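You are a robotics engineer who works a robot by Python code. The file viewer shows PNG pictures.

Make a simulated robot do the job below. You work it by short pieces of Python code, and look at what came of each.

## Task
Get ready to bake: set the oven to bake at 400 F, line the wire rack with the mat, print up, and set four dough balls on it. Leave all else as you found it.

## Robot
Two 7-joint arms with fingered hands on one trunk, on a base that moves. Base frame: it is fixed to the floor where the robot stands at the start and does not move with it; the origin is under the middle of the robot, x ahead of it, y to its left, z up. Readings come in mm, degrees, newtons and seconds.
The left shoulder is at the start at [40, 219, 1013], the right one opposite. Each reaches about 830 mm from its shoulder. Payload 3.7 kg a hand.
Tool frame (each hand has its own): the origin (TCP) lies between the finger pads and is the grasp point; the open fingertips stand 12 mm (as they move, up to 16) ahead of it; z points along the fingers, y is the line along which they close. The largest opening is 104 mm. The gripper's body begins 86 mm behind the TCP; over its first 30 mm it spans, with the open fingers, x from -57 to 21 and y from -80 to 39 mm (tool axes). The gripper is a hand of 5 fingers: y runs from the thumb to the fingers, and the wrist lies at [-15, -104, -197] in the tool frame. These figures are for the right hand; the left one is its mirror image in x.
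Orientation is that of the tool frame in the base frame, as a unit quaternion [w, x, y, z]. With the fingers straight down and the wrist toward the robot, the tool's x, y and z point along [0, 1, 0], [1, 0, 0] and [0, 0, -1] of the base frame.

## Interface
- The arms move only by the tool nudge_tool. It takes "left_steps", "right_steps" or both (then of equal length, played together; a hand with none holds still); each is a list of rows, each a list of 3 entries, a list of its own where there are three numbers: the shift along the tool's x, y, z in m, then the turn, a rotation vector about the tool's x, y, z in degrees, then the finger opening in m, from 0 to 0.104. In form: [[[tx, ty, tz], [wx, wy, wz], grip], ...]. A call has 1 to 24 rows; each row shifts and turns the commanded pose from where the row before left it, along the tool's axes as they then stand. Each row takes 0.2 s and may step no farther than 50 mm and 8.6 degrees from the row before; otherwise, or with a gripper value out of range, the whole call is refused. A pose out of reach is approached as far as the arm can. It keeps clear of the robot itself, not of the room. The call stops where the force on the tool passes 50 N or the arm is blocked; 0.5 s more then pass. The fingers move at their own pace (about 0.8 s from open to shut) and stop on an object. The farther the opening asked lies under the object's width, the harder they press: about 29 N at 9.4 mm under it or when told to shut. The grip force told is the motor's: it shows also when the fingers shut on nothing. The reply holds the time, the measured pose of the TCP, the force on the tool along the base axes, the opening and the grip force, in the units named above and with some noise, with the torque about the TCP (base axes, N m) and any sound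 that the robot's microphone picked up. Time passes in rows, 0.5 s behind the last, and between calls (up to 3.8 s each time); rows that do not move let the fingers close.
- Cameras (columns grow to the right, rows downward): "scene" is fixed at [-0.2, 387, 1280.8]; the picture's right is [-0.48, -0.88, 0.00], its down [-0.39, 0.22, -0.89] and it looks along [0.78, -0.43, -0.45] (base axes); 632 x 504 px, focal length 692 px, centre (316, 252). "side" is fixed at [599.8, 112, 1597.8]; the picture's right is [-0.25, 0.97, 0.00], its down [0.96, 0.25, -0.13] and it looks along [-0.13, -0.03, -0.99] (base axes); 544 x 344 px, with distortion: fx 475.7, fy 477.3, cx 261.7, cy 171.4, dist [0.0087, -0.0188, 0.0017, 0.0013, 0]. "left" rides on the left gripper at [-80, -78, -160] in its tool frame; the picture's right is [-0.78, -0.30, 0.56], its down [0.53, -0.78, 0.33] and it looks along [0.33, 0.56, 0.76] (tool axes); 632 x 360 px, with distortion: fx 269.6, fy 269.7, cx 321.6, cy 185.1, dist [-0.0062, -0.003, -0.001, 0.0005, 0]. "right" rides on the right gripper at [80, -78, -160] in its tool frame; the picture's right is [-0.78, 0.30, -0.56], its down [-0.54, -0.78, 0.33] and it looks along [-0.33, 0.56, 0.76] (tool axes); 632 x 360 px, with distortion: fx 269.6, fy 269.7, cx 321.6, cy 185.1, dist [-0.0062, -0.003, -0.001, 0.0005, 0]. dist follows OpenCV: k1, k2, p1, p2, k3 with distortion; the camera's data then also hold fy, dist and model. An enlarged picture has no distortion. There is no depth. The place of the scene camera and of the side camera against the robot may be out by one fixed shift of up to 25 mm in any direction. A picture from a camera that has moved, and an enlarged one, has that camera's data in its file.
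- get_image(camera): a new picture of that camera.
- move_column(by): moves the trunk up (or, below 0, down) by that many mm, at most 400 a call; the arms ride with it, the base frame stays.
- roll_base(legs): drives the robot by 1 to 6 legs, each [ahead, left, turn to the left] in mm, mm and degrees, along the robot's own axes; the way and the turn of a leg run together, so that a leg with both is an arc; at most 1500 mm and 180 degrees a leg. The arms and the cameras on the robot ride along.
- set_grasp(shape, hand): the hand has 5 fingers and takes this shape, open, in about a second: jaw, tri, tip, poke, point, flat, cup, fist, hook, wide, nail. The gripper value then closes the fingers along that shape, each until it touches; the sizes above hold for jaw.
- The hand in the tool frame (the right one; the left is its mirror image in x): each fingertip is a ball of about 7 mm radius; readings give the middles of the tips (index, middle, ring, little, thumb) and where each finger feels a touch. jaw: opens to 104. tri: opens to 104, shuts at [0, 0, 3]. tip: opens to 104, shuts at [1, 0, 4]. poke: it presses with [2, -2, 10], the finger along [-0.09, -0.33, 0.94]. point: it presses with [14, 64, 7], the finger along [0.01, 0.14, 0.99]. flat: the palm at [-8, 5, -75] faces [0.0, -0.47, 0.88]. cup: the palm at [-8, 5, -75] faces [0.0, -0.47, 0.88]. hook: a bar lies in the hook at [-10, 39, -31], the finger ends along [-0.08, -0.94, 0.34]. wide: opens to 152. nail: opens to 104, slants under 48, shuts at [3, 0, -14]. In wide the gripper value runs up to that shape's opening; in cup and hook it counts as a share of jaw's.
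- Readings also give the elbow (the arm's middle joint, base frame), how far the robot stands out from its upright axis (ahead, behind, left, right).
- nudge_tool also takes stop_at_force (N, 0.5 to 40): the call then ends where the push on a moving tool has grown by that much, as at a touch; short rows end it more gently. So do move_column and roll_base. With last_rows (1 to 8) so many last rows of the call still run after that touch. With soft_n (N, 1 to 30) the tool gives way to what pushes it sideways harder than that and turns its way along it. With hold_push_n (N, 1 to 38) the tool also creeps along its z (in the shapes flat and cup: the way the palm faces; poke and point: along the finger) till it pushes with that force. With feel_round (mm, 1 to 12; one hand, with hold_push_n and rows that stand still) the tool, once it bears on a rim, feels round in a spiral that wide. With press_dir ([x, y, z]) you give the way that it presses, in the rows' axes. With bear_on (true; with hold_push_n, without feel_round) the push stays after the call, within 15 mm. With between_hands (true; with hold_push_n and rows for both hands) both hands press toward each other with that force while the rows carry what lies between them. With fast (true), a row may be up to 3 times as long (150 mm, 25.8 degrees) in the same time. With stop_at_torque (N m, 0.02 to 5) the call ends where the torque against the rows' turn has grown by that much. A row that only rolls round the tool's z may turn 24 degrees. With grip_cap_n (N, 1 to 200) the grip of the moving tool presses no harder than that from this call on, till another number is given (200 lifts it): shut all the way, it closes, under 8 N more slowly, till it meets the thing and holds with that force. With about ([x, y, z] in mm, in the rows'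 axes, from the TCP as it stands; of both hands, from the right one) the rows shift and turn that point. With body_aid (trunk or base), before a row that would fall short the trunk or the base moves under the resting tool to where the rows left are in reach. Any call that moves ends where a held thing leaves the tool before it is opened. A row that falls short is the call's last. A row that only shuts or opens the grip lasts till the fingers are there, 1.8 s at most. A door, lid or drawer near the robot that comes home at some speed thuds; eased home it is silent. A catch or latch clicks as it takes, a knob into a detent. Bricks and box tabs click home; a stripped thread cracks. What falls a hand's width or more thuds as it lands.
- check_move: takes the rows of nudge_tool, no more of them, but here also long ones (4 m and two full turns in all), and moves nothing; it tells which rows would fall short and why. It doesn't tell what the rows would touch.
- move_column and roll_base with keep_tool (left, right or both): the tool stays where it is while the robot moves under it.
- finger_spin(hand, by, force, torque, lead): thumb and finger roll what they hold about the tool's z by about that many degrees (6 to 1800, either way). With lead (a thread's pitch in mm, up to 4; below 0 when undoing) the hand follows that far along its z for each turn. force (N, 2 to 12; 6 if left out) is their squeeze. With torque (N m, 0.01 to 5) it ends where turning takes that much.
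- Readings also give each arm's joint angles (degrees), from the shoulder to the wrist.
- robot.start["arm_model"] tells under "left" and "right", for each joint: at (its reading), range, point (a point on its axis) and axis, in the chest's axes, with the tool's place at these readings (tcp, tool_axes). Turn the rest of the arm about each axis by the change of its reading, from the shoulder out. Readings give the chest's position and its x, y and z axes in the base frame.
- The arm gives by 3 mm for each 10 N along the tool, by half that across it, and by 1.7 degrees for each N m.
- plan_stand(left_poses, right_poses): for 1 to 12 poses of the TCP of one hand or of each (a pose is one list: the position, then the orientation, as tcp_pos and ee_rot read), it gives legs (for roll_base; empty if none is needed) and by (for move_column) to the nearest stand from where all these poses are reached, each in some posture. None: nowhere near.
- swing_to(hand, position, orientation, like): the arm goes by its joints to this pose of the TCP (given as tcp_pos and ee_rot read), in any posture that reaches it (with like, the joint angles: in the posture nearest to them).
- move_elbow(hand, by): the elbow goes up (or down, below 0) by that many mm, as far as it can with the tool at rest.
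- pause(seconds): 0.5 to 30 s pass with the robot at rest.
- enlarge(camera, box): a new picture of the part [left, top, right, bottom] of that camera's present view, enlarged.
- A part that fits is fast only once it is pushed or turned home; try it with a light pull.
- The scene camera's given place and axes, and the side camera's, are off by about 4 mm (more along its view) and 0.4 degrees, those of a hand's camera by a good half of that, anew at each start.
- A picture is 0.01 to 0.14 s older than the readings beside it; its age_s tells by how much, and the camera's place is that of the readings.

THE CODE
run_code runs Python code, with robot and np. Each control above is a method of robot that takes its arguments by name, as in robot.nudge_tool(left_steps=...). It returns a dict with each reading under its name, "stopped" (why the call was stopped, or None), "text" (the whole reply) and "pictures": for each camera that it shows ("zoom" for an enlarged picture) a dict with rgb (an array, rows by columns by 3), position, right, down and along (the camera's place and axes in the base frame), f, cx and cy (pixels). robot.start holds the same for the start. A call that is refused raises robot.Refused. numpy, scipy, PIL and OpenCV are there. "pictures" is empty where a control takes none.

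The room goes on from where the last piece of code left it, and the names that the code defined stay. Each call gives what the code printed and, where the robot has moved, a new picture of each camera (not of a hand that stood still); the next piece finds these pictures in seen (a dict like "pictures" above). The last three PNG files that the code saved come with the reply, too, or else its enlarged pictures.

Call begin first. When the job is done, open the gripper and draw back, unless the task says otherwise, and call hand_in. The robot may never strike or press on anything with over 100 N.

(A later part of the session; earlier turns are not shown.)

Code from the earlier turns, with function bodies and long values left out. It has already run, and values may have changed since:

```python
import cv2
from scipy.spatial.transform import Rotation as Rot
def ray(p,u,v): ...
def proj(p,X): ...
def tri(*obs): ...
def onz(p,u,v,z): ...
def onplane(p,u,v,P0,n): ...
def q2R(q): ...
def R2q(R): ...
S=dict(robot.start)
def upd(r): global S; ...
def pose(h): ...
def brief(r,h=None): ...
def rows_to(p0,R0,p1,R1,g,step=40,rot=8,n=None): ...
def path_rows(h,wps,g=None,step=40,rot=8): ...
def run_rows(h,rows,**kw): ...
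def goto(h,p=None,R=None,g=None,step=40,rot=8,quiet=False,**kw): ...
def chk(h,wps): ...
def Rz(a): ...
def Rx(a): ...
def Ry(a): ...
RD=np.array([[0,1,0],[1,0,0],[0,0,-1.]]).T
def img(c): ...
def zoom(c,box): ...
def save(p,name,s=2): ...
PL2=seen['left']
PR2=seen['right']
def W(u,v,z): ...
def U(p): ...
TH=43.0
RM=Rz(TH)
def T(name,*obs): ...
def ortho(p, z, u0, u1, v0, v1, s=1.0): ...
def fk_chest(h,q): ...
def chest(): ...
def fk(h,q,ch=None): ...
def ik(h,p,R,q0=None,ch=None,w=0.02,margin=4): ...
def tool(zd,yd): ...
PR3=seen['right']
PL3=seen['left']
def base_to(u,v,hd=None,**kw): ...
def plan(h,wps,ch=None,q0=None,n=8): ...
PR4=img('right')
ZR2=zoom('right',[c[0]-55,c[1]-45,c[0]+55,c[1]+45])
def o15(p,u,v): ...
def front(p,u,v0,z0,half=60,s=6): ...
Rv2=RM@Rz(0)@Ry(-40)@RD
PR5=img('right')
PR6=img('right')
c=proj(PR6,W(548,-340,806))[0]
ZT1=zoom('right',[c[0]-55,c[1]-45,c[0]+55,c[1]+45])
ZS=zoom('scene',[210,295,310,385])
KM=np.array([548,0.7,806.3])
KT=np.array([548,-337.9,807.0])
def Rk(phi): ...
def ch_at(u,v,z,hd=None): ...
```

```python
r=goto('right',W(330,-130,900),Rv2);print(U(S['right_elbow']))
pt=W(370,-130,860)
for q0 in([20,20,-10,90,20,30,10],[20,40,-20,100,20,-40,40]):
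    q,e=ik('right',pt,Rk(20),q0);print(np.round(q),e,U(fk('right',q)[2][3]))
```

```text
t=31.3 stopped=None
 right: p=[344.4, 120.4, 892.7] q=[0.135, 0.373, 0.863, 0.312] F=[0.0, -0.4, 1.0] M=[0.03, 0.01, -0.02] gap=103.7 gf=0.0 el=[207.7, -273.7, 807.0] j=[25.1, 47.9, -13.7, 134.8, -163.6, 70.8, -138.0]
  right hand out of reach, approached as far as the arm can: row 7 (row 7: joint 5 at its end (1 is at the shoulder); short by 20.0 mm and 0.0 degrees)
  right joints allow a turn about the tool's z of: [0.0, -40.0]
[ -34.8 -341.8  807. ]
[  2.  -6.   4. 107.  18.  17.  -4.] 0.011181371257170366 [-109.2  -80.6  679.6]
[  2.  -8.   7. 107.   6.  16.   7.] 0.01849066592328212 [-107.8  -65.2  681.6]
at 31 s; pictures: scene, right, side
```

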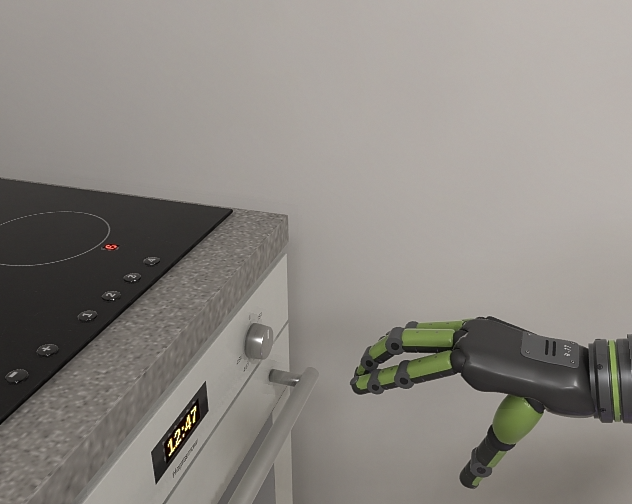

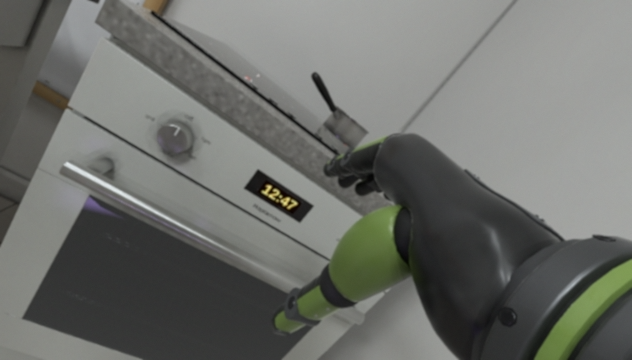

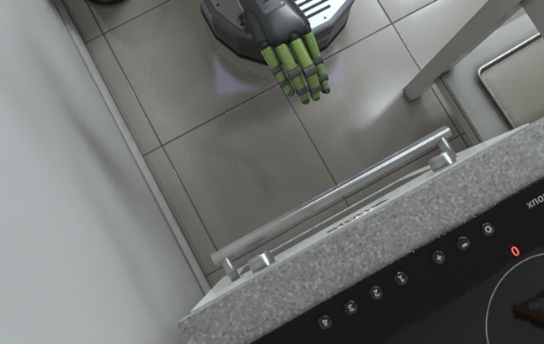

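```python
pt=W(340,-220,850)
q1,e=ik('right',pt,Rk(0),[10,30,-10,100,10,30,10],w=0.1);print(np.round(q1),e)
def jpath(h,qa,qb,n=8):
    sx=1 if h=='right' else -1
    for t in np.linspace(0,1,n+1):
        q=np.array(qa)*(1-t)+np.array(qb)*t;p,R,pts=fk(h,q)
        print(round(t,2),'tcp',U(p),'cam',U(p+R@[80*sx,-78,-160]),'el',U(pts[3]),'wr',U(pts[5]))
jpath('right',S['right_joint angles'],q1)
```

```text
[ -5.  19.   8. 106.  15.  24.   6.] 0.13192822635681858
0.0 tcp [ 331.8 -148.2  895.3] cam [169.  -69.2 968.4] el [ -31.7 -342.1  807. ] wr [ 125.4 -164.5  980. ]
0.12 tcp [311.  -71.4 860.2] cam [172.9 -79.9 997.9] el [ -39.  -328.6  787.7] wr [ 139.1 -172.9  961.4]
0.25 tcp [281.2 -14.3 869.2] cam [ 198.1 -120.2 1010.5] el [ -48.6 -314.4  769.4] wr [ 150.7 -182.   939.5]
0.38 tcp [262.3   7.1 907. ] cam [ 235.3 -170.1  984.2] el [ -60.4 -299.4  752.4] wr [ 159.6 -191.6  914.1]
0.5 tcp [264.1 -10.6 947.7] cam [ 265.1 -203.6  918.7] el [ -74.3 -283.8  736.9] wr [ 165.1 -201.4  885.5]
0.62 tcp [283.8 -57.8 967.3] cam [ 270.7 -203.8  838.5] el [ -90.  -267.5  723.2] wr [ 166.7 -211.   853.9]
0.75 tcp [ 310.4 -117.5  954.1] cam [ 249.8 -175.6  777.9] el [-107.3 -250.6  711.5] wr [ 163.9 -220.1  819.6]
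0.88 tcp [ 331.6 -174.3  911.1] cam [ 214.3 -144.1  758.1] el [-126.  -233.3  702. ] wr [ 156.1 -228.3  783.2]
1.0 tcp [ 340.1 -220.   850. ] cam [ 180.1 -140.1  771.9] el [-145.7 -215.5  694.8] wr [ 142.8 -235.   745.4]
at 31 s; pictures: none, as the robot has not moved
```

```python
def swing(h,p,R,like=None):
    kw={} if like is None else {'like':[float(x) for x in like]}
    r=upd(robot.swing_to(hand=h,position=[float(x) for x in p],orientation=R2q(R),**kw));brief(r,h);return r
r=swing('right',pt,Rk(0),q1)
r=upd(robot.set_grasp(shape='tri',hand='right'));print(r['right_fingertips'],r['right_finger_gap'])
r=run_rows('right',[[[0,0,0],[0,0,0],0.062]]);print(r['right_fingertips'],r['right_finger_gap'])
print(U(S['right_elbow']))
```

```text
Traceback (most recent call last):
  File "code22", line 5, in <module>
    r=swing('right',pt,Rk(0),q1)
  File "code22", line 4, in swing
    r=upd(robot.swing_to(hand=h,position=[float(x) for x in p],orientation=R2q(R),**kw));brief(r,h);return r
          ~~~~~~~~~~~~~~^^^^^^^^^^^^^^^^^^^^^^^^^^^^^^^^^^^^^^^^^^^^^^^^^^^^^^^^^^^^^^^
Refused: it found no way there; nothing moved
at 31 s; pictures: scene, side
```

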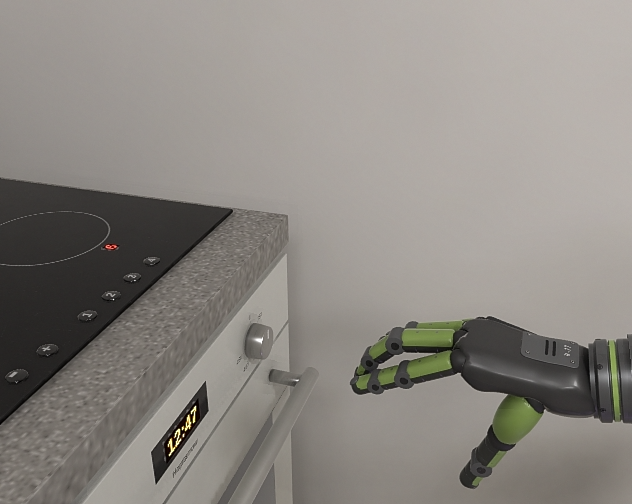

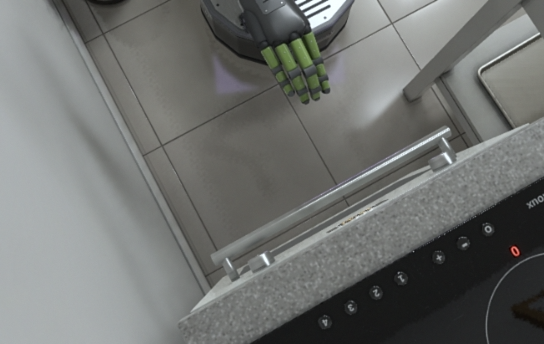

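```python
qa=[10,40,-14,118,-150,8,-138];pa,Ra,_=fk('right',qa);print(U(pa),RM.T@Ra)
qb=[10,40,-14,118,30,-8,42];pb,Rb,_=fk('right',qb);print(U(pb))
jpath('right',S['right_joint angles'],qa,3);jpath('right',qa,qb,4)
```

```text
[348.7 -54.6 879.7] [[-0.51265093  0.54027735  0.66728997]
 [ 0.72998092 -0.13487176  0.6700166 ]
 [ 0.4519925   0.83061476 -0.32524743]]
[348.7 -54.6 879.7]
0.0 tcp [ 331.8 -148.2  895.3] cam [169.  -69.2 968.4] el [ -31.7 -342.1  807. ] wr [ 125.4 -164.5  980. ]
0.33 tcp [349.5 -99.3 881.7] cam [169.3 -68.8 950.2] el [ -45.  -331.9  788.3] wr [ 146.5 -171.4  942.4]
0.67 tcp [353.7 -65.8 877.5] cam [165.9 -77.1 929.3] el [ -60.8 -321.2  771. ] wr [ 161.2 -177.9  898.8]
1.0 tcp [348.7 -54.6 879.7] cam [158.8 -92.9 903.1] el [ -79.1 -310.   755.5] wr [ 168.3 -183.6  850.3]
0.0 tcp [348.7 -54.6 879.7] cam [158.8 -92.9 903.1] el [ -79.1 -310.   755.5] wr [ 168.3 -183.6  850.3]
0.25 tcp [324.7 -55.9 946.7] cam [ 204.3 -209.4  945.9] el [ -79.1 -310.   755.5] wr [ 168.3 -183.6  850.3]
0.5 tcp [ 352.5 -111.1  954.5] cam [ 261.1 -228.3  828.1] el [ -79.1 -310.   755.5] wr [ 168.3 -183.6  850.3]
0.75 tcp [ 374.  -108.6  896.1] cam [ 212.7 -112.6  786.4] el [ -79.1 -310.   755.5] wr [ 168.3 -183.6  850.3]
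1.0 tcp [348.7 -54.6 879.7] cam [158.8 -92.9 903.1] el [ -79.1 -310.   755.5] wr [ 168.3 -183.6  850.3]
at 31 s; pictures: none, as the robot has not moved
```

```python
r=swing('right',pa,Ra,qa)
r=swing('right',pb,Rb,qb)
r=upd(robot.set_grasp(shape='tri',hand='right'));print(r['right_fingertips'],r['right_finger_gap'])
r=run_rows('right',[[[0,0,0],[0,0,0],0.062]]);print(r['right_fingertips'],r['right_finger_gap'])
print(U(S['right_elbow']))
```

```text
t=37.7 stopped=None
 right: p=[292.2, 197.3, 879.6] q=[-0.135, 0.213, 0.787, 0.564] F=[0.0, 0.1, 0.3] M=[0.02, 0.01, 0.03] gap=103.7 gf=0.0 el=[242.7, -308.4, 902.6] j=[46.2, 66.7, -67.5, 118.2, -68.7, -30.8, 162.2]
t=38.3 stopped=None
 right: p=[292.0, 197.5, 879.7] q=[-0.135, 0.21, 0.787, 0.564] F=[-0.3, -0.5, -0.1] M=[0.01, 0.05, 0.05] gap=103.7 gf=0.0 el=[242.3, -309.6, 896.7] j=[43.7, 66.2, -64.3, 118.3, -68.3, -29.6, 161.0]
[[9.3, 58.6, 3.3], [-8.5, 59.3, 4.2], [-25.7, -7.8, -49.8], [-35.1, -9.0, -56.1], [0.4, -58.8, 1.3]] 101.9
[[8.6, 36.8, 3.3], [-8.5, 38.2, 4.3], [-24.2, -7.1, -54.4], [-35.6, -7.3, -61.9], [0.1, -39.0, 2.7]] 61.5
[ -33.9 -391.7  896.7]
at 41 s; pictures: scene, right, side
```

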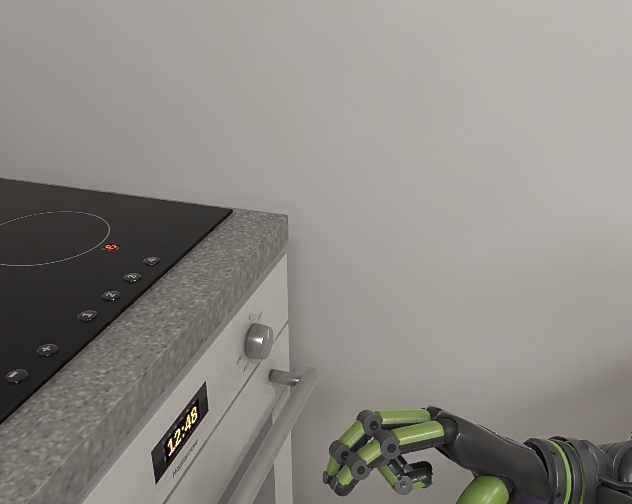

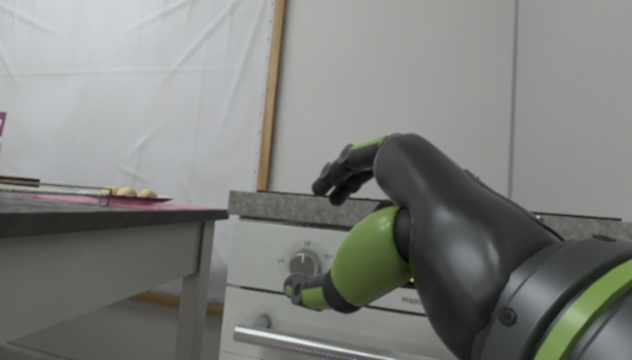

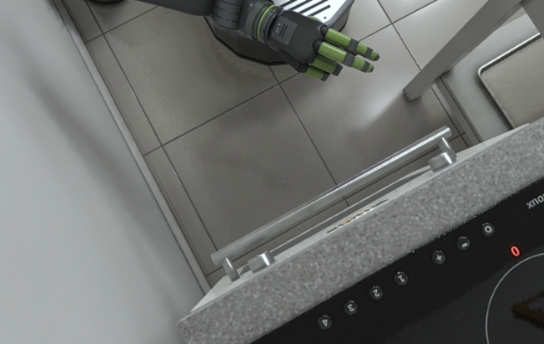

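```python
PR7=seen['right'];ZP=zoom('right',[60,160,230,240]);save(ZP,'a.png',1.5)
for phi in(-60,-30,0):
    print(phi,chk('right',[(W(440,0,806),Rk(phi))]).split('\n')[0])
r=base_to(-110,130)
print(U(pose('right')[0]),U(S['right_elbow']))
for phi in(-60,-30,0):
    print(phi,chk('right',[(W(460,0,806),Rk(phi)),(W(*KM),None)]+[(None,Rk(phi+30*i)) for i in range(1,7)]).split('\n')[0])
```

```text
-60 every row is in reach
-30 every row is in reach
0 every row is in reach
base [-108.9  133.     0. ] 43.1 None
[421.1 -33.8 880.4] [  37.4 -373.5  895.9]
-60 every row is in reach
-30 right hand would fall short: row 8 (row 8: the arm would meet the robot's body; short by 0.0 mm and 15.0 degrees; another posture of the arm reaches the last pose; with body_aid the robot looks for a place from which the rows are in reach)
0 right hand would fall short: row 7, 8 (row 7: the arm would meet the robot's body; short by 0.0 mm and 14.0 degrees; another posture of the arm reaches the last pose; with body_aid the robot looks for a place from which the rows are in reach)
at 42 s; pictures: scene, right, left, side, a.png
```

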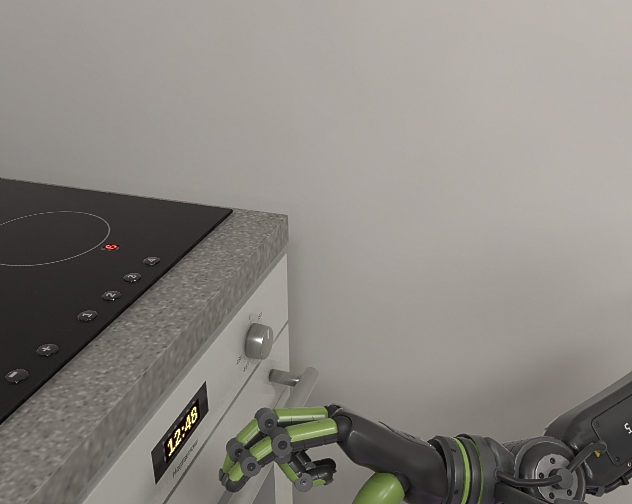

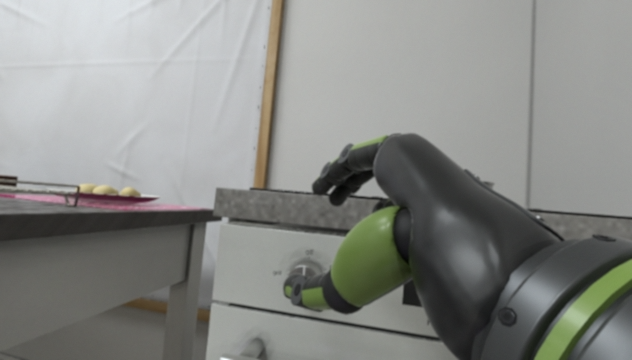

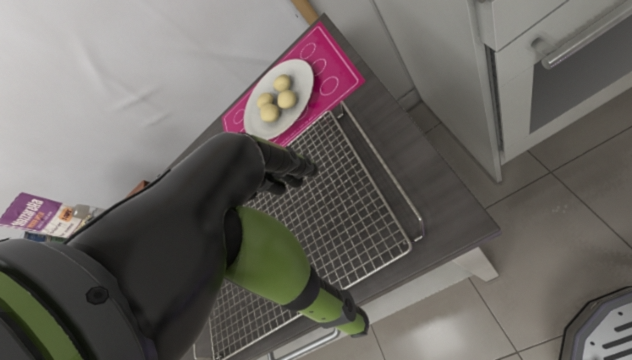

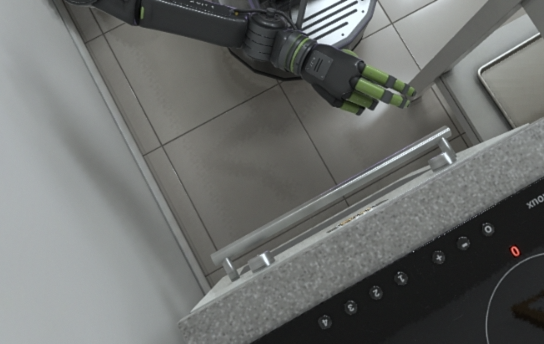

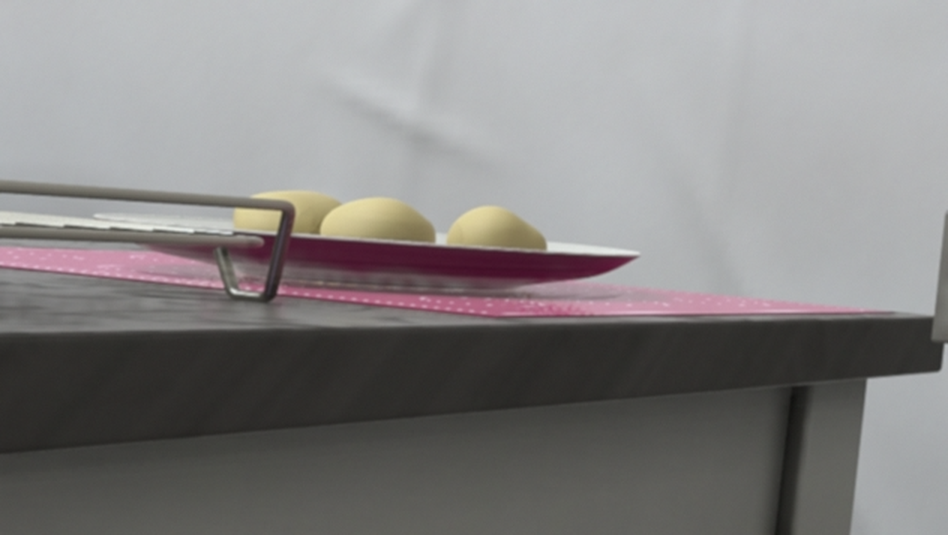

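```python
def settle(h,p,R=None,n=2,tol=0.8,**kw):
    for i in range(n):
        pc,Rc=pose(h)
        if np.linalg.norm(pc-p)<tol and (R is None or np.degrees(Rot.from_matrix(Rc.T@R).magnitude())<0.5): break
        goto(h,p,R,quiet=True,**kw)
    print(h,'at',U(pose(h)[0]),'el',U(S[h+'_elbow']),'F',S[h+'_force'])
r=goto('right',W(440,0,806),Rk(-60));print(U(S['right_elbow']))
r=goto('right',W(510,0.7,806.3),Rk(-60),step=25,stop_at_force=8)
settle('right',W(510,0.7,806.3),Rk(-60))
PR8=img('right');c=proj(PR8,W(545,0.7,806.3))[0];print(c)
Z=zoom('right',[c[0]-70,c[1]-55,c[0]+70,c[1]+55])
a=Z['rgb'].copy()
th=np.radians(np.arange(0,360,10))
for uu,rr in((541,19),(564,21)):
    for x,y in proj(Z,[W(uu,0.7+rr*np.cos(t),806.3+rr*np.sin(t)) for t in th]): cv2.circle(a,(int(round(x)),int(round(y))),1,(255,0,0),-1)
save(a,'a.png',1.5)
Zs=zoom('side',[380,100,500,200]);save(Zs,'b.png',1.5)
```

```text
t=44.8 stopped=None
 right: p=[320.3, 298.3, 803.9] q=[0.57, -0.082, 0.701, 0.421] F=[0.9, -0.3, 0.0] M=[0.02, -0.01, 0.01] gap=61.7 gf=0.2 el=[283.8, -187.9, 849.9] j=[44.7, 52.6, -78.6, 109.6, -85.5, -40.5, 75.0]
  right joints allow a turn about the tool's z of: [200.0, -210.0]
[  79.4 -331.   849.9]
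t=48.0 stopped=None
 right: p=[373.0, 348.3, 808.6] q=[0.568, -0.077, 0.704, 0.421] F=[-0.5, 0.1, -0.9] M=[-0.02, 0.01, -0.01] gap=61.7 gf=0.0 el=[291.0, -140.7, 846.3] j=[50.3, 45.3, -77.0, 94.9, -90.0, -35.4, 85.6]
  right joints allow a turn about the tool's z of: [190.0, -240.0]
right at [510.7   1.5 804.5] el [ 115.9 -300.5  845.1] F [-0.5, 0.3, 0.2]
[297.13956906 245.08876425]
at 49 s; pictures: scene, right, side, a.png, b.png
```

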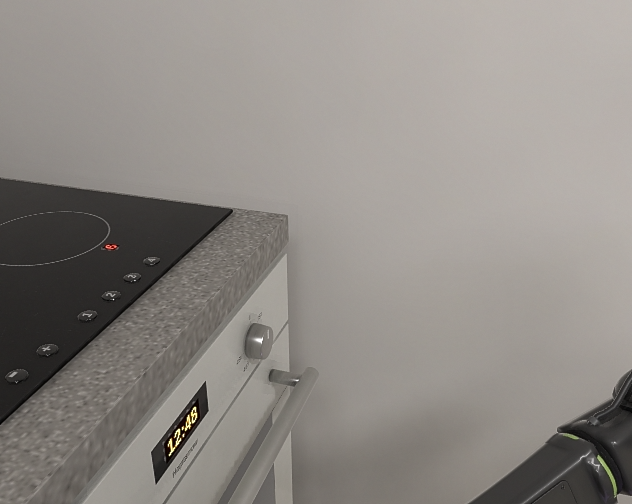

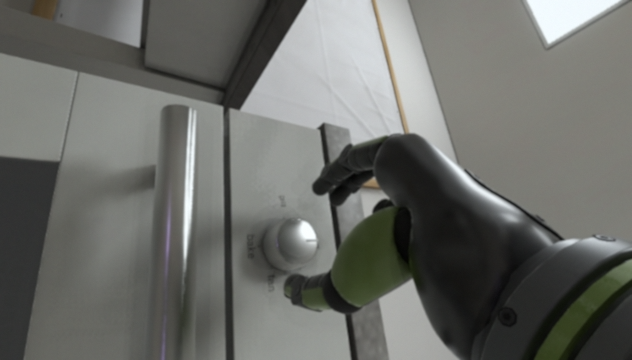

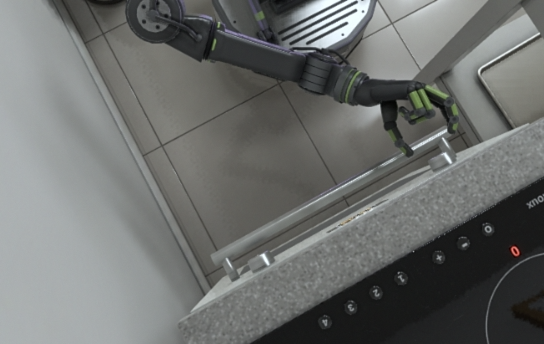

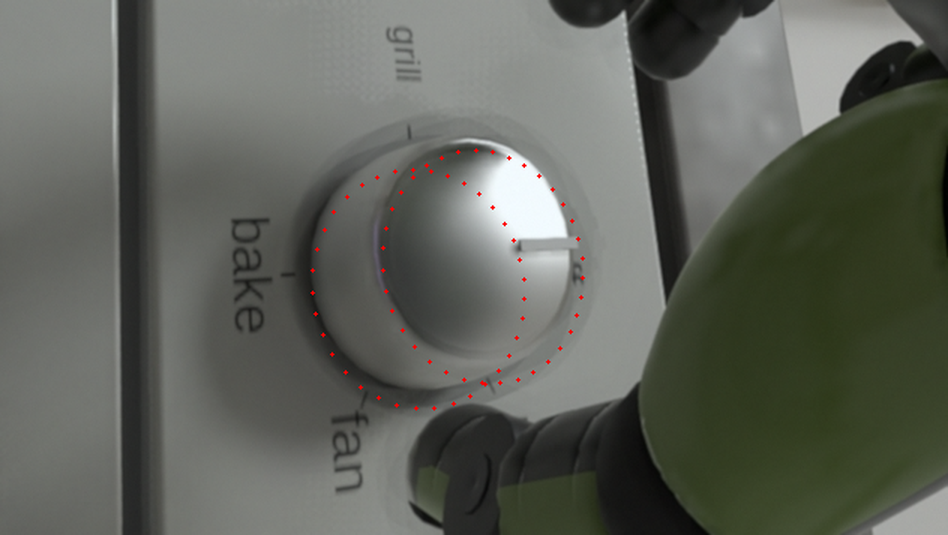

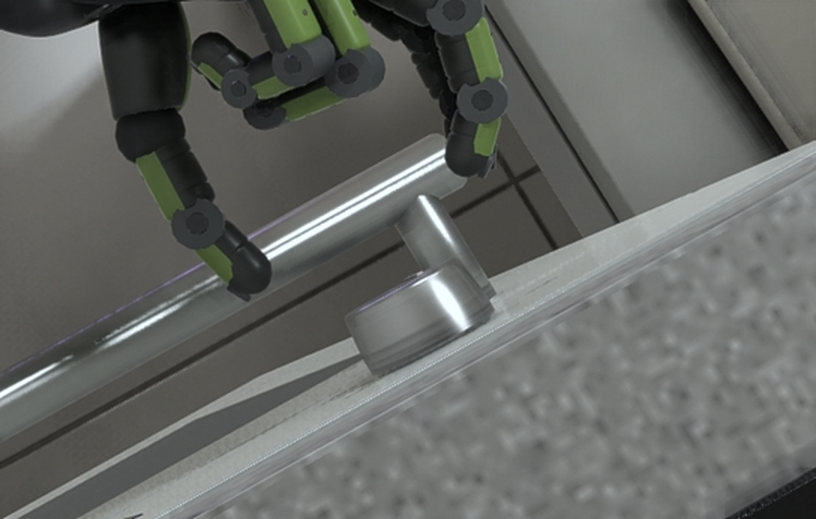

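```python
r=goto('right',W(547,1.5,806),Rk(-60),step=10,stop_at_force=5)
print(U(pose('right')[0]))
r=run_rows('right',[[[0,0,0],[0,0,0],0.025]]*3,grip_cap_n=15);print(r['text'])
Zs=zoom('side',[380,100,500,200]);save(Zs,'b.png',1.5)
```

```text
t=51.1 stopped=None
 right: p=[397.9, 376.0, 807.2] q=[0.568, -0.078, 0.703, 0.421] F=[0.3, 0.9, 0.0] M=[0.0, 0.01, -0.03] gap=61.7 gf=0.2 el=[294.6, -112.4, 849.2] j=[55.0, 41.0, -79.6, 85.7, -93.9, -34.6, 93.2]
  right joints allow a turn about the tool's z of: [190.0, -260.0]
[547.4   3.6 807.2]
time: 53.6
left_tcp_pos: [-66.4, 511.5, 1050.3]
left_ee_rot: [0.0, 0.407, 0.913, 0.0]
left_force: [0.6, -0.5, -1.3]
left_mean force: [0.14, 0.17, 0.05]
left_moment: [-0.02, -0.02, 0.0]
left_finger_gap: 103.7
left_grasp_force: 0.1
left_shape: jaw
left_fingertips: [[-6.3, 58.0, 2.8], [10.3, 59.2, 4.4], [28.2, 59.9, 0.3], [43.3, 56.6, -18.9], [0.4, -58.8, 2.1]]
left_joint angles: [149.2, 65.0, -108.3, 111.6, 99.7, -88.0, 44.0]
left_elbow: [-416.3, 468.7, 1120.7]
right_tcp_pos: [399.4, 374.8, 806.5]
right_ee_rot: [0.567, -0.079, 0.704, 0.421]
right_force: [1.4, 1.2, -0.4]
right_mean force: [0.6, 0.25, 0.16]
right_moment: [0.02, 0.01, 0.0]
right_finger_gap: 31.3
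right_grasp_force: 15.1
right_shape: tri
right_fingertips: [[9.2, 22.0, 3.6], [-8.9, 22.4, 3.9], [-25.5, -5.1, -65.0], [-36.7, -5.2, -70.5], [0.1, -26.2, 2.9]]
right_touch: [[8.1, 17.3, 3.5], [-6.6, 17.6, 3.9], -, -, [-0.3, -21.5, 3.3]]
right_joint angles: [55.0, 41.1, -79.6, 85.8, -93.9, -34.6, 93.2]
right_elbow: [294.6, -112.4, 849.2]
right joints allow a turn about the tool's z of: [190.0, -260.0]
trunk travel left (down, up): [-231.0, 241.0]
robot x, y, heading: [-170.3, 23.0, 43.1]
stands out: [671.0, 426.0, 571.0, 484.0]
chest position: [-167.3, 22.4, 993.1]
chest axes: [[0.7318, 0.6815, -0.0015], [-0.6815, 0.7318, -0.0006], [0.0007, 0.0015, 1.0]]
at 54 s; pictures: scene, right, side, b.png
```

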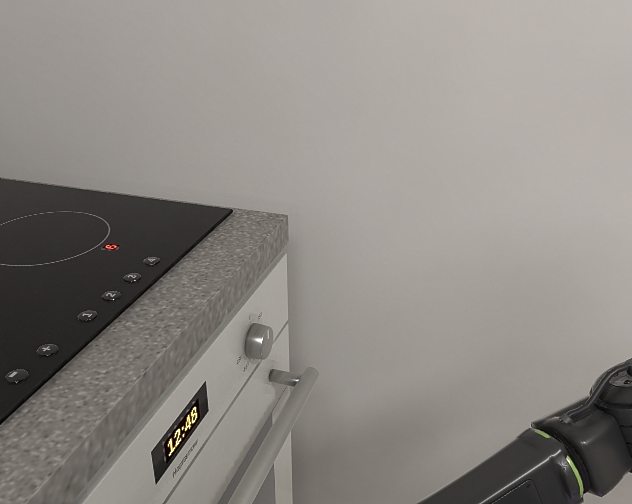

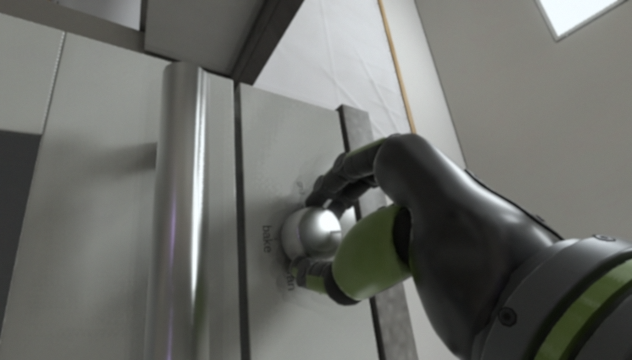

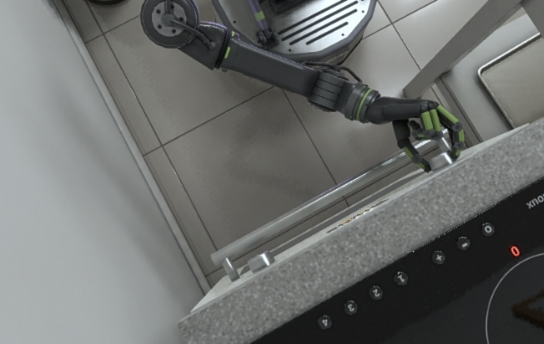

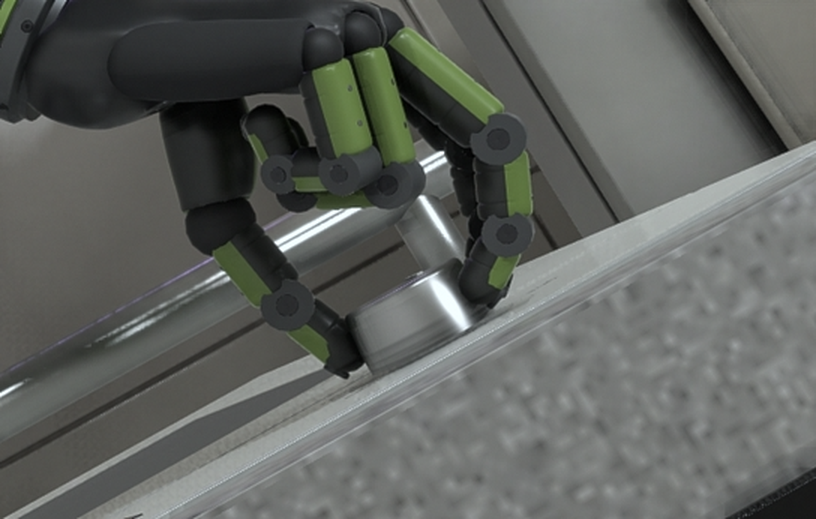

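```python
def knob_center(r,h='right'):
    t=[x for x in r[h+'_touch'] if isinstance(x,(list,tuple))]
    t=np.array(t)[:,:2];A=np.c_[2*t,np.ones(len(t))];s=np.linalg.lstsq(A,(t**2).sum(1),rcond=None)[0]
    return s[:2],np.sqrt(s[2]+s[0]**2+s[1]**2)
print(r['right_touch'],knob_center(r))
ab=list(map(float,knob_center(r)[0]))+[0.0]
def phi_now():
    y=RM.T@pose('right')[1][:,1];return np.degrees(np.arctan2(-y[1],y[2]))
print(phi_now())
r=run_rows('right',[[[0,0,0],[0,0,6.0],0.025]]*10,about=ab,stop_at_torque=0.5);brief(r,'right');print(phi_now(),U(pose('right')[0]))
c=proj(img('right'),W(545,2,806.3))[0];Z=zoom('right',[c[0]-60,c[1]-50,c[0]+60,c[1]+50]);save(front(Z,541,2,806.3),'a.png',1)
```

```text
[[8.1, 17.3, 3.5], [-6.6, 17.6, 3.9], None, None, [-0.3, -21.5, 3.3]] (array([ 0.36663176, -1.33504399]), np.float64(20.17597206709614))
-59.808782228594595
t=56.0 stopped=None
 right: p=[399.6, 374.7, 807.4] q=[0.28, 0.284, 0.649, 0.648] F=[2.4, 4.4, 0.5] M=[-0.01, 0.03, 0.01] gap=31.2 gf=14.9 el=[240.8, -53.5, 782.2] j=[43.2, 24.5, -68.8, 73.3, -91.1, -65.7, 130.5]
  right_touch: [[8.1, 17.8, 4.1], [-7.0, 17.8, 4.1], None, None, [-0.4, -20.5, 2.7]]
  right joints allow a turn about the tool's z of: [130.0, -320.0]
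0.2649084133272506 [547.8   1.5 807.4]
at 56 s; pictures: scene, right, side, a.png
```

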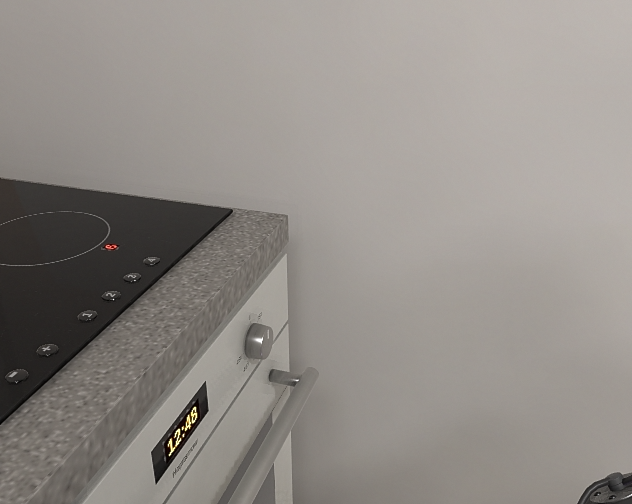

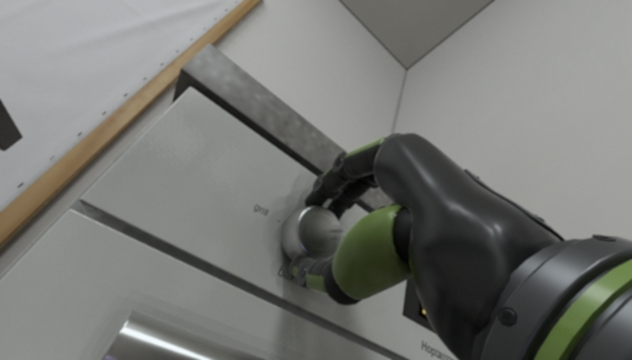

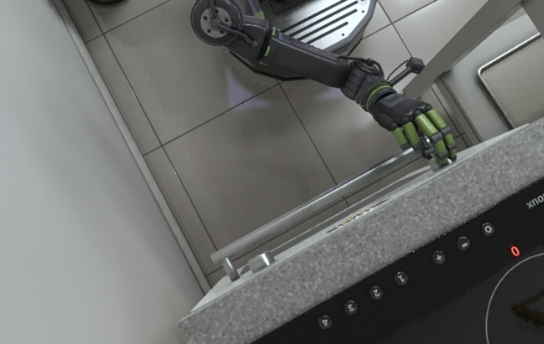

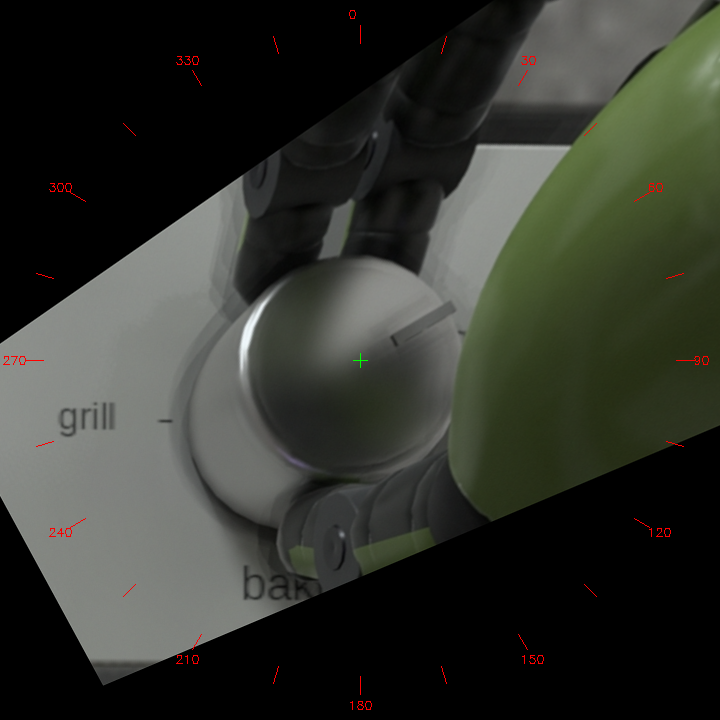

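```python
for k in range(2):
    r=run_rows('right',[[[0,0,0],[0,0,6.0],0.025]]*10,about=ab,stop_at_torque=0.5);brief(r,'right');print(phi_now(),U(pose('right')[0]))
    if r['stopped'] or np.linalg.norm(r['right_force'])>15: break
c=proj(img('right'),W(545,2,806.3))[0];Z=zoom('right',[c[0]-60,c[1]-50,c[0]+60,c[1]+50]);save(front(Z,541,2,806.3),'a.png',1)
```

```text
t=58.3 stopped=None
 right: p=[400.1, 373.4, 806.5] q=[-0.082, 0.571, 0.419, 0.701] F=[0.3, 3.1, 3.1] M=[0.01, 0.02, 0.03] gap=31.3 gf=14.6 el=[179.7, 4.8, 750.4] j=[37.7, 7.7, -52.5, 72.0, -73.7, -78.3, 157.2]
  right_touch: [[8.3, 17.9, 3.9], [-6.0, 18.3, 4.2], None, None, [0.0, -21.3, 2.6]]
  right joints allow a turn about the tool's z of: [70.0, -360.0]
60.40084632786148 [5.473e+02 2.000e-01 8.065e+02]
t=60.7 stopped=None
 right: p=[400.0, 373.1, 805.0] q=[-0.421, 0.705, 0.076, 0.565] F=[-0.8, 0.6, 2.4] M=[0.02, -0.04, 0.06] gap=31.8 gf=15.0 el=[112.8, 49.3, 738.9] j=[32.9, -6.6, -28.1, 83.6, -51.5, -76.8, 172.6]
  right_touch: [[7.9, 16.7, 3.4], [-5.9, 17.2, 3.7], None, None, [0.8, -21.2, 3.0]]
  right joints allow a turn about the tool's z of: [10.0, -200.0]
120.53804081193428 [5.47e+02 1.00e-01 8.05e+02]
at 61 s; pictures: scene, right, side, a.png
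```

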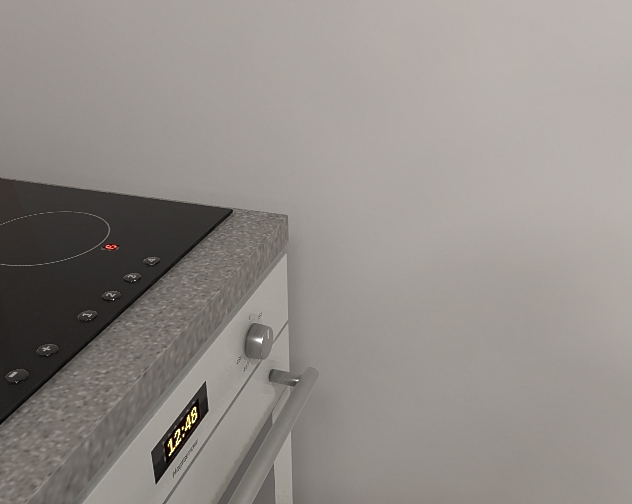

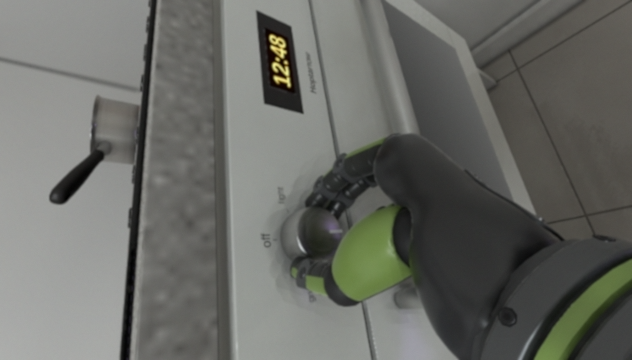

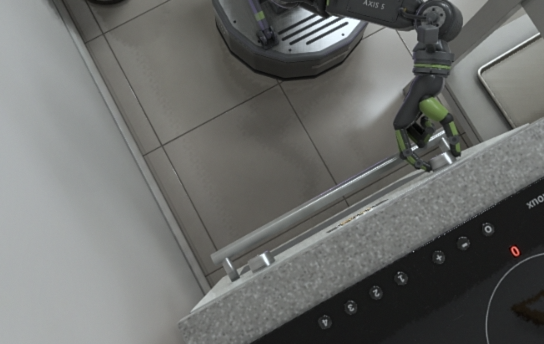

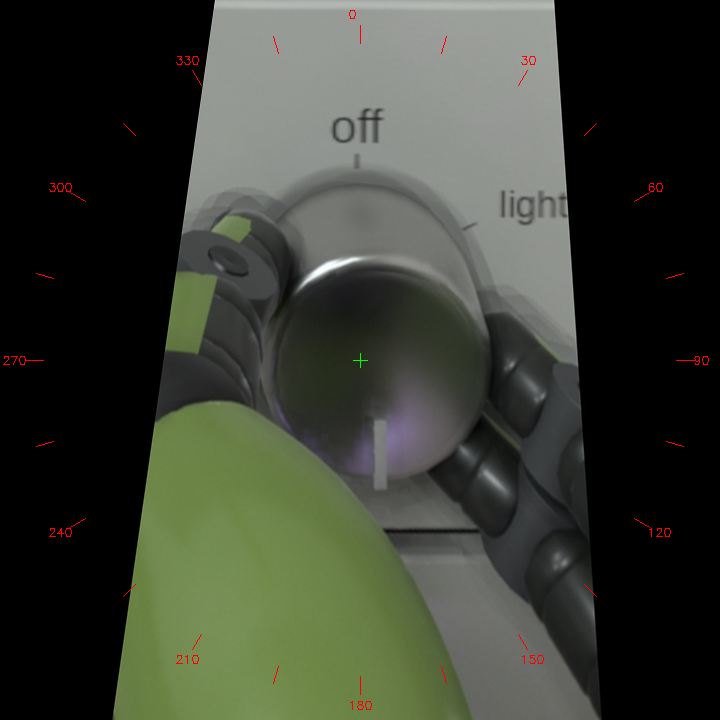

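```python
r=run_rows('right',[[[0,0,0],[0,0,0],0.062]]*2)
r=goto('right',W(470,0,806),step=20)
c=proj(img('right'),W(545,2,806.3))[0];Z=zoom('right',[c[0]-60,c[1]-50,c[0]+60,c[1]+50]);save(front(Z,541,2,806.3),'a.png',1)
r=goto('right',W(460,-200,806),Rk(40));print(U(S['right_elbow']))
r=base_to(-110,20);print(U(pose('right')[0]),U(S['right_elbow']))
for phi in(-20,0,20,40):
    print(phi,chk('right',[(W(480,-338,807),Rk(phi)),(W(*KT),None)]+[(None,Rk(phi+20*i)) for i in range(1,9)]).split('\n')[0])
```

```text
t=63.6 stopped=None
 right: p=[343.1, 320.5, 806.3] q=[-0.419, 0.705, 0.077, 0.567] F=[0.2, 0.1, -0.2] M=[0.01, 0.0, -0.02] gap=61.0 gf=0.1 el=[105.8, 0.2, 713.2] j=[24.3, -1.1, -36.0, 101.8, -51.7, -87.7, 170.7]
  right joints allow a turn about the tool's z of: [10.0, -360.0]
t=66.8 stopped=None
 right: p=[474.2, 166.7, 804.9] q=[0.044, 0.488, 0.512, 0.706] F=[0.2, -0.3, 0.6] M=[0.03, -0.01, 0.02] gap=61.0 gf=0.1 el=[225.7, -205.5, 778.5] j=[20.3, 45.3, -46.7, 96.5, -77.5, -71.1, 159.0]
  right joints allow a turn about the tool's z of: [210.0, -280.0]
[  24.9 -304.2  778.5]
base [-108.3   17.3    0. ] 43.1 None
[ 460.4 -311.7  805.2] [  23.9 -414.1  778.5]
-20 every row is in reach
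0 every row is in reach
20 every row is in reach
40 every row is in reach
at 68 s; pictures: scene, right, left, side, a.png
```

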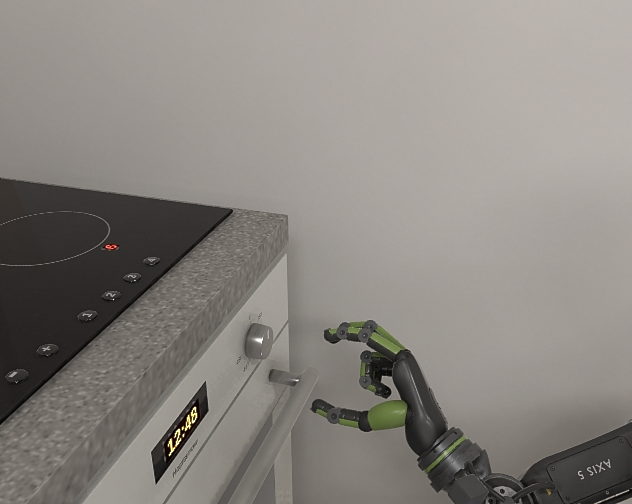

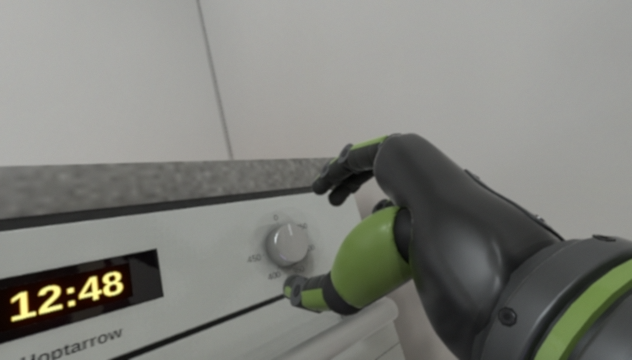

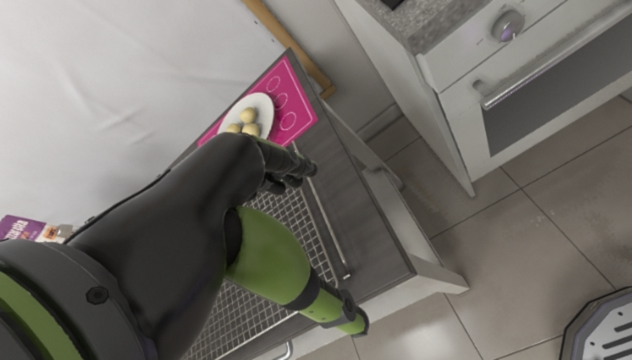

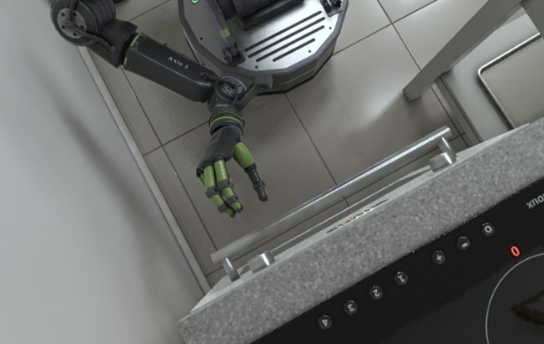

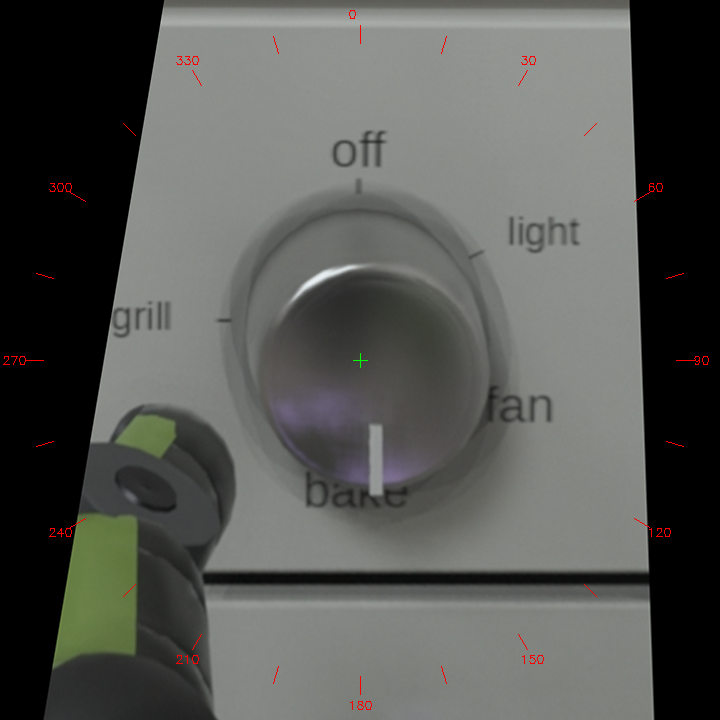

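```python
r=goto('right',W(510,-338.5,806.5),Rk(40),step=20,stop_at_force=8);print(U(pose('right')[0]),U(S['right_elbow']))
Zs=zoom('side',[205,200,325,300]);save(Zs,'b.png',1.5)
r=goto('right',W(547,-338.5,806.5),Rk(40),step=10,stop_at_force=5);print(U(pose('right')[0]),U(S['right_elbow']))
if not r['stopped']:
    r=run_rows('right',[[[0,0,0],[0,0,0],0.025]]*3,grip_cap_n=15);brief(r,'right');print(knob_center(r))
```

```text
t=71.1 stopped=None
 right: p=[603.3, 101.7, 806.7] q=[0.042, 0.486, 0.513, 0.707] F=[0.5, 0.2, 0.0] M=[-0.03, -0.01, -0.01] gap=61.0 gf=0.1 el=[312.5, -256.9, 783.6] j=[27.0, 42.5, -46.1, 84.4, -78.2, -64.6, 164.9]
  right joints allow a turn about the tool's z of: [240.0, -280.0]
[ 510.6 -337.1  806.7] [  53.3 -401.   783.6]
t=73.0 stopped=None
 right: p=[631.1, 124.9, 806.4] q=[0.042, 0.486, 0.513, 0.707] F=[0.1, 0.0, 0.6] M=[0.0, 0.0, 0.02] gap=61.0 gf=0.0 el=[321.8, -225.8, 782.9] j=[32.6, 38.1, -46.7, 74.9, -80.0, -61.0, 167.9]
  right joints allow a turn about the tool's z of: [270.0, -290.0]
[ 546.7 -339.1  806.4] [  81.4 -384.6  782.9]
t=74.8 stopped=None
 right: p=[631.2, 125.1, 806.3] q=[0.045, 0.489, 0.51, 0.706] F=[1.2, 0.5, 0.3] M=[0.02, -0.02, 0.0] gap=33.3 gf=15.1 el=[320.2, -221.8, 785.2] j=[32.7, 37.8, -46.6, 74.9, -79.8, -61.3, 167.3]
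  left_mean force: [0.07, 0.01, 0.1]
  right_mean force: [0.1, -0.13, 0.55]
  right_touch: [[6.6, 17.7, 4.1], [-8.0, 17.9, 3.9], None, None, [-0.8, -20.0, 3.1]]
  right joints allow a turn about the tool's z of: [270.0, -290.0]
(array([-0.94923899, -0.39444646]), np.float64(19.606121543467612))
at 75 s; pictures: scene, right, side, b.png
```

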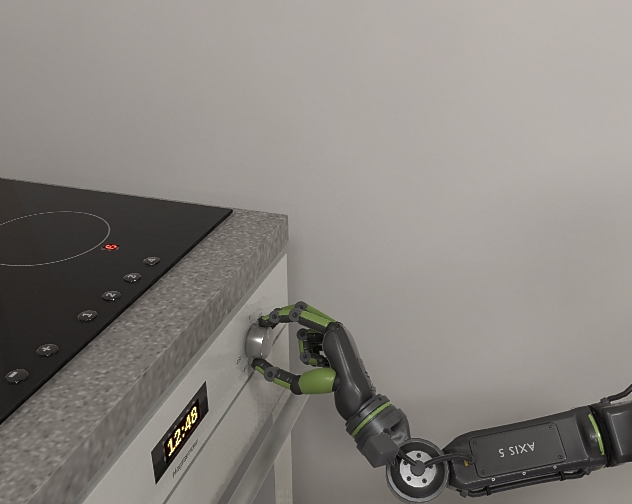

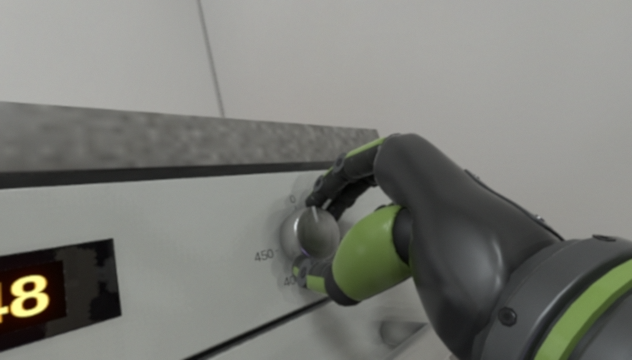

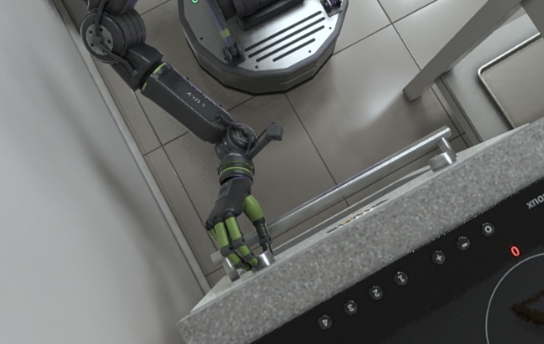

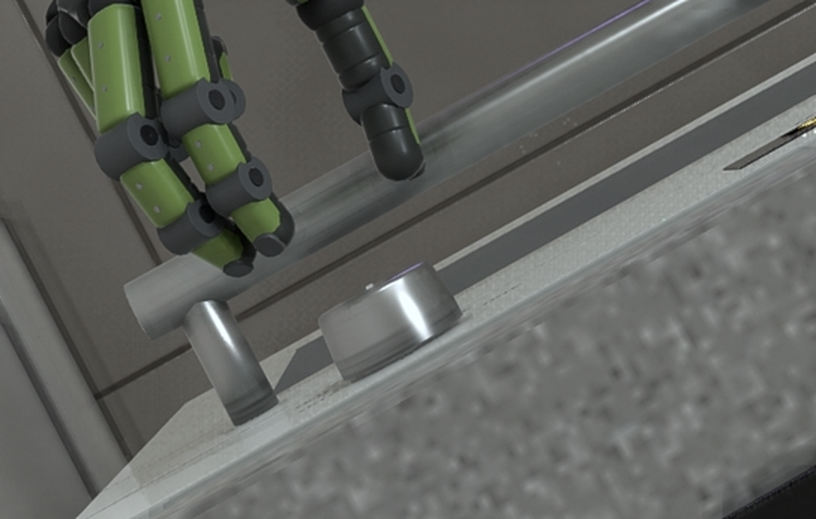

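```python
ab=list(map(float,knob_center(r)[0]))+[0.0]
ph0=phi_now()
for k in range(4):
    r=run_rows('right',[[[0,0,0],[0,0,5.5],0.025]]*5,about=ab,stop_at_torque=0.5);print(round(phi_now()-ph0,1),U(pose('right')[0]),U(S['right_elbow']),r['right_force'],r['right_moment'],r['stopped'],r['right_joint angles'])
    if r['stopped'] or np.linalg.norm(r['right_force'])>15 or U(S['right_elbow'])[1]<-450: break
def dial(K):
    c=proj(img('right'),W(545,K[1],K[2]))[0];Z=zoom('right',[c[0]-60,c[1]-50,c[0]+60,c[1]+50]);return front(Z,541,K[1],K[2])
save(dial(KT),'a.png',1)
```

```text
26.9 [ 546.9 -339.3  806.2] [  80.2 -365.1  770. ] [-0.6, 0.6, -0.4] [0.02, 0.01, 0.04] None [30.4, 33.8, -38.8, 82.2, -61.8, -61.9, 169.0]
54.5 [ 547.7 -338.3  806.2] [  68.9 -304.1  734.2] [-1.1, 2.2, -0.3] [-0.04, -0.03, 0.07] None [24.8, 20.3, -16.6, 89.1, -48.0, -56.0, 160.7]
82.2 [ 547.5 -338.3  806.1] [  84.  -258.4  724.1] [0.3, 2.8, -0.2] [-0.02, 0.0, 0.05] None [26.1, 11.0, -2.9, 94.2, -27.8, -60.2, 153.7]
109.8 [ 547.7 -338.2  805.7] [ 101.9 -240.6  730.8] [-2.5, 2.0, 0.4] [-0.03, -0.02, 0.02] None [29.9, 7.0, 6.9, 96.0, -8.9, -68.9, 155.6]
at 80 s; pictures: scene, right, side, a.png
```

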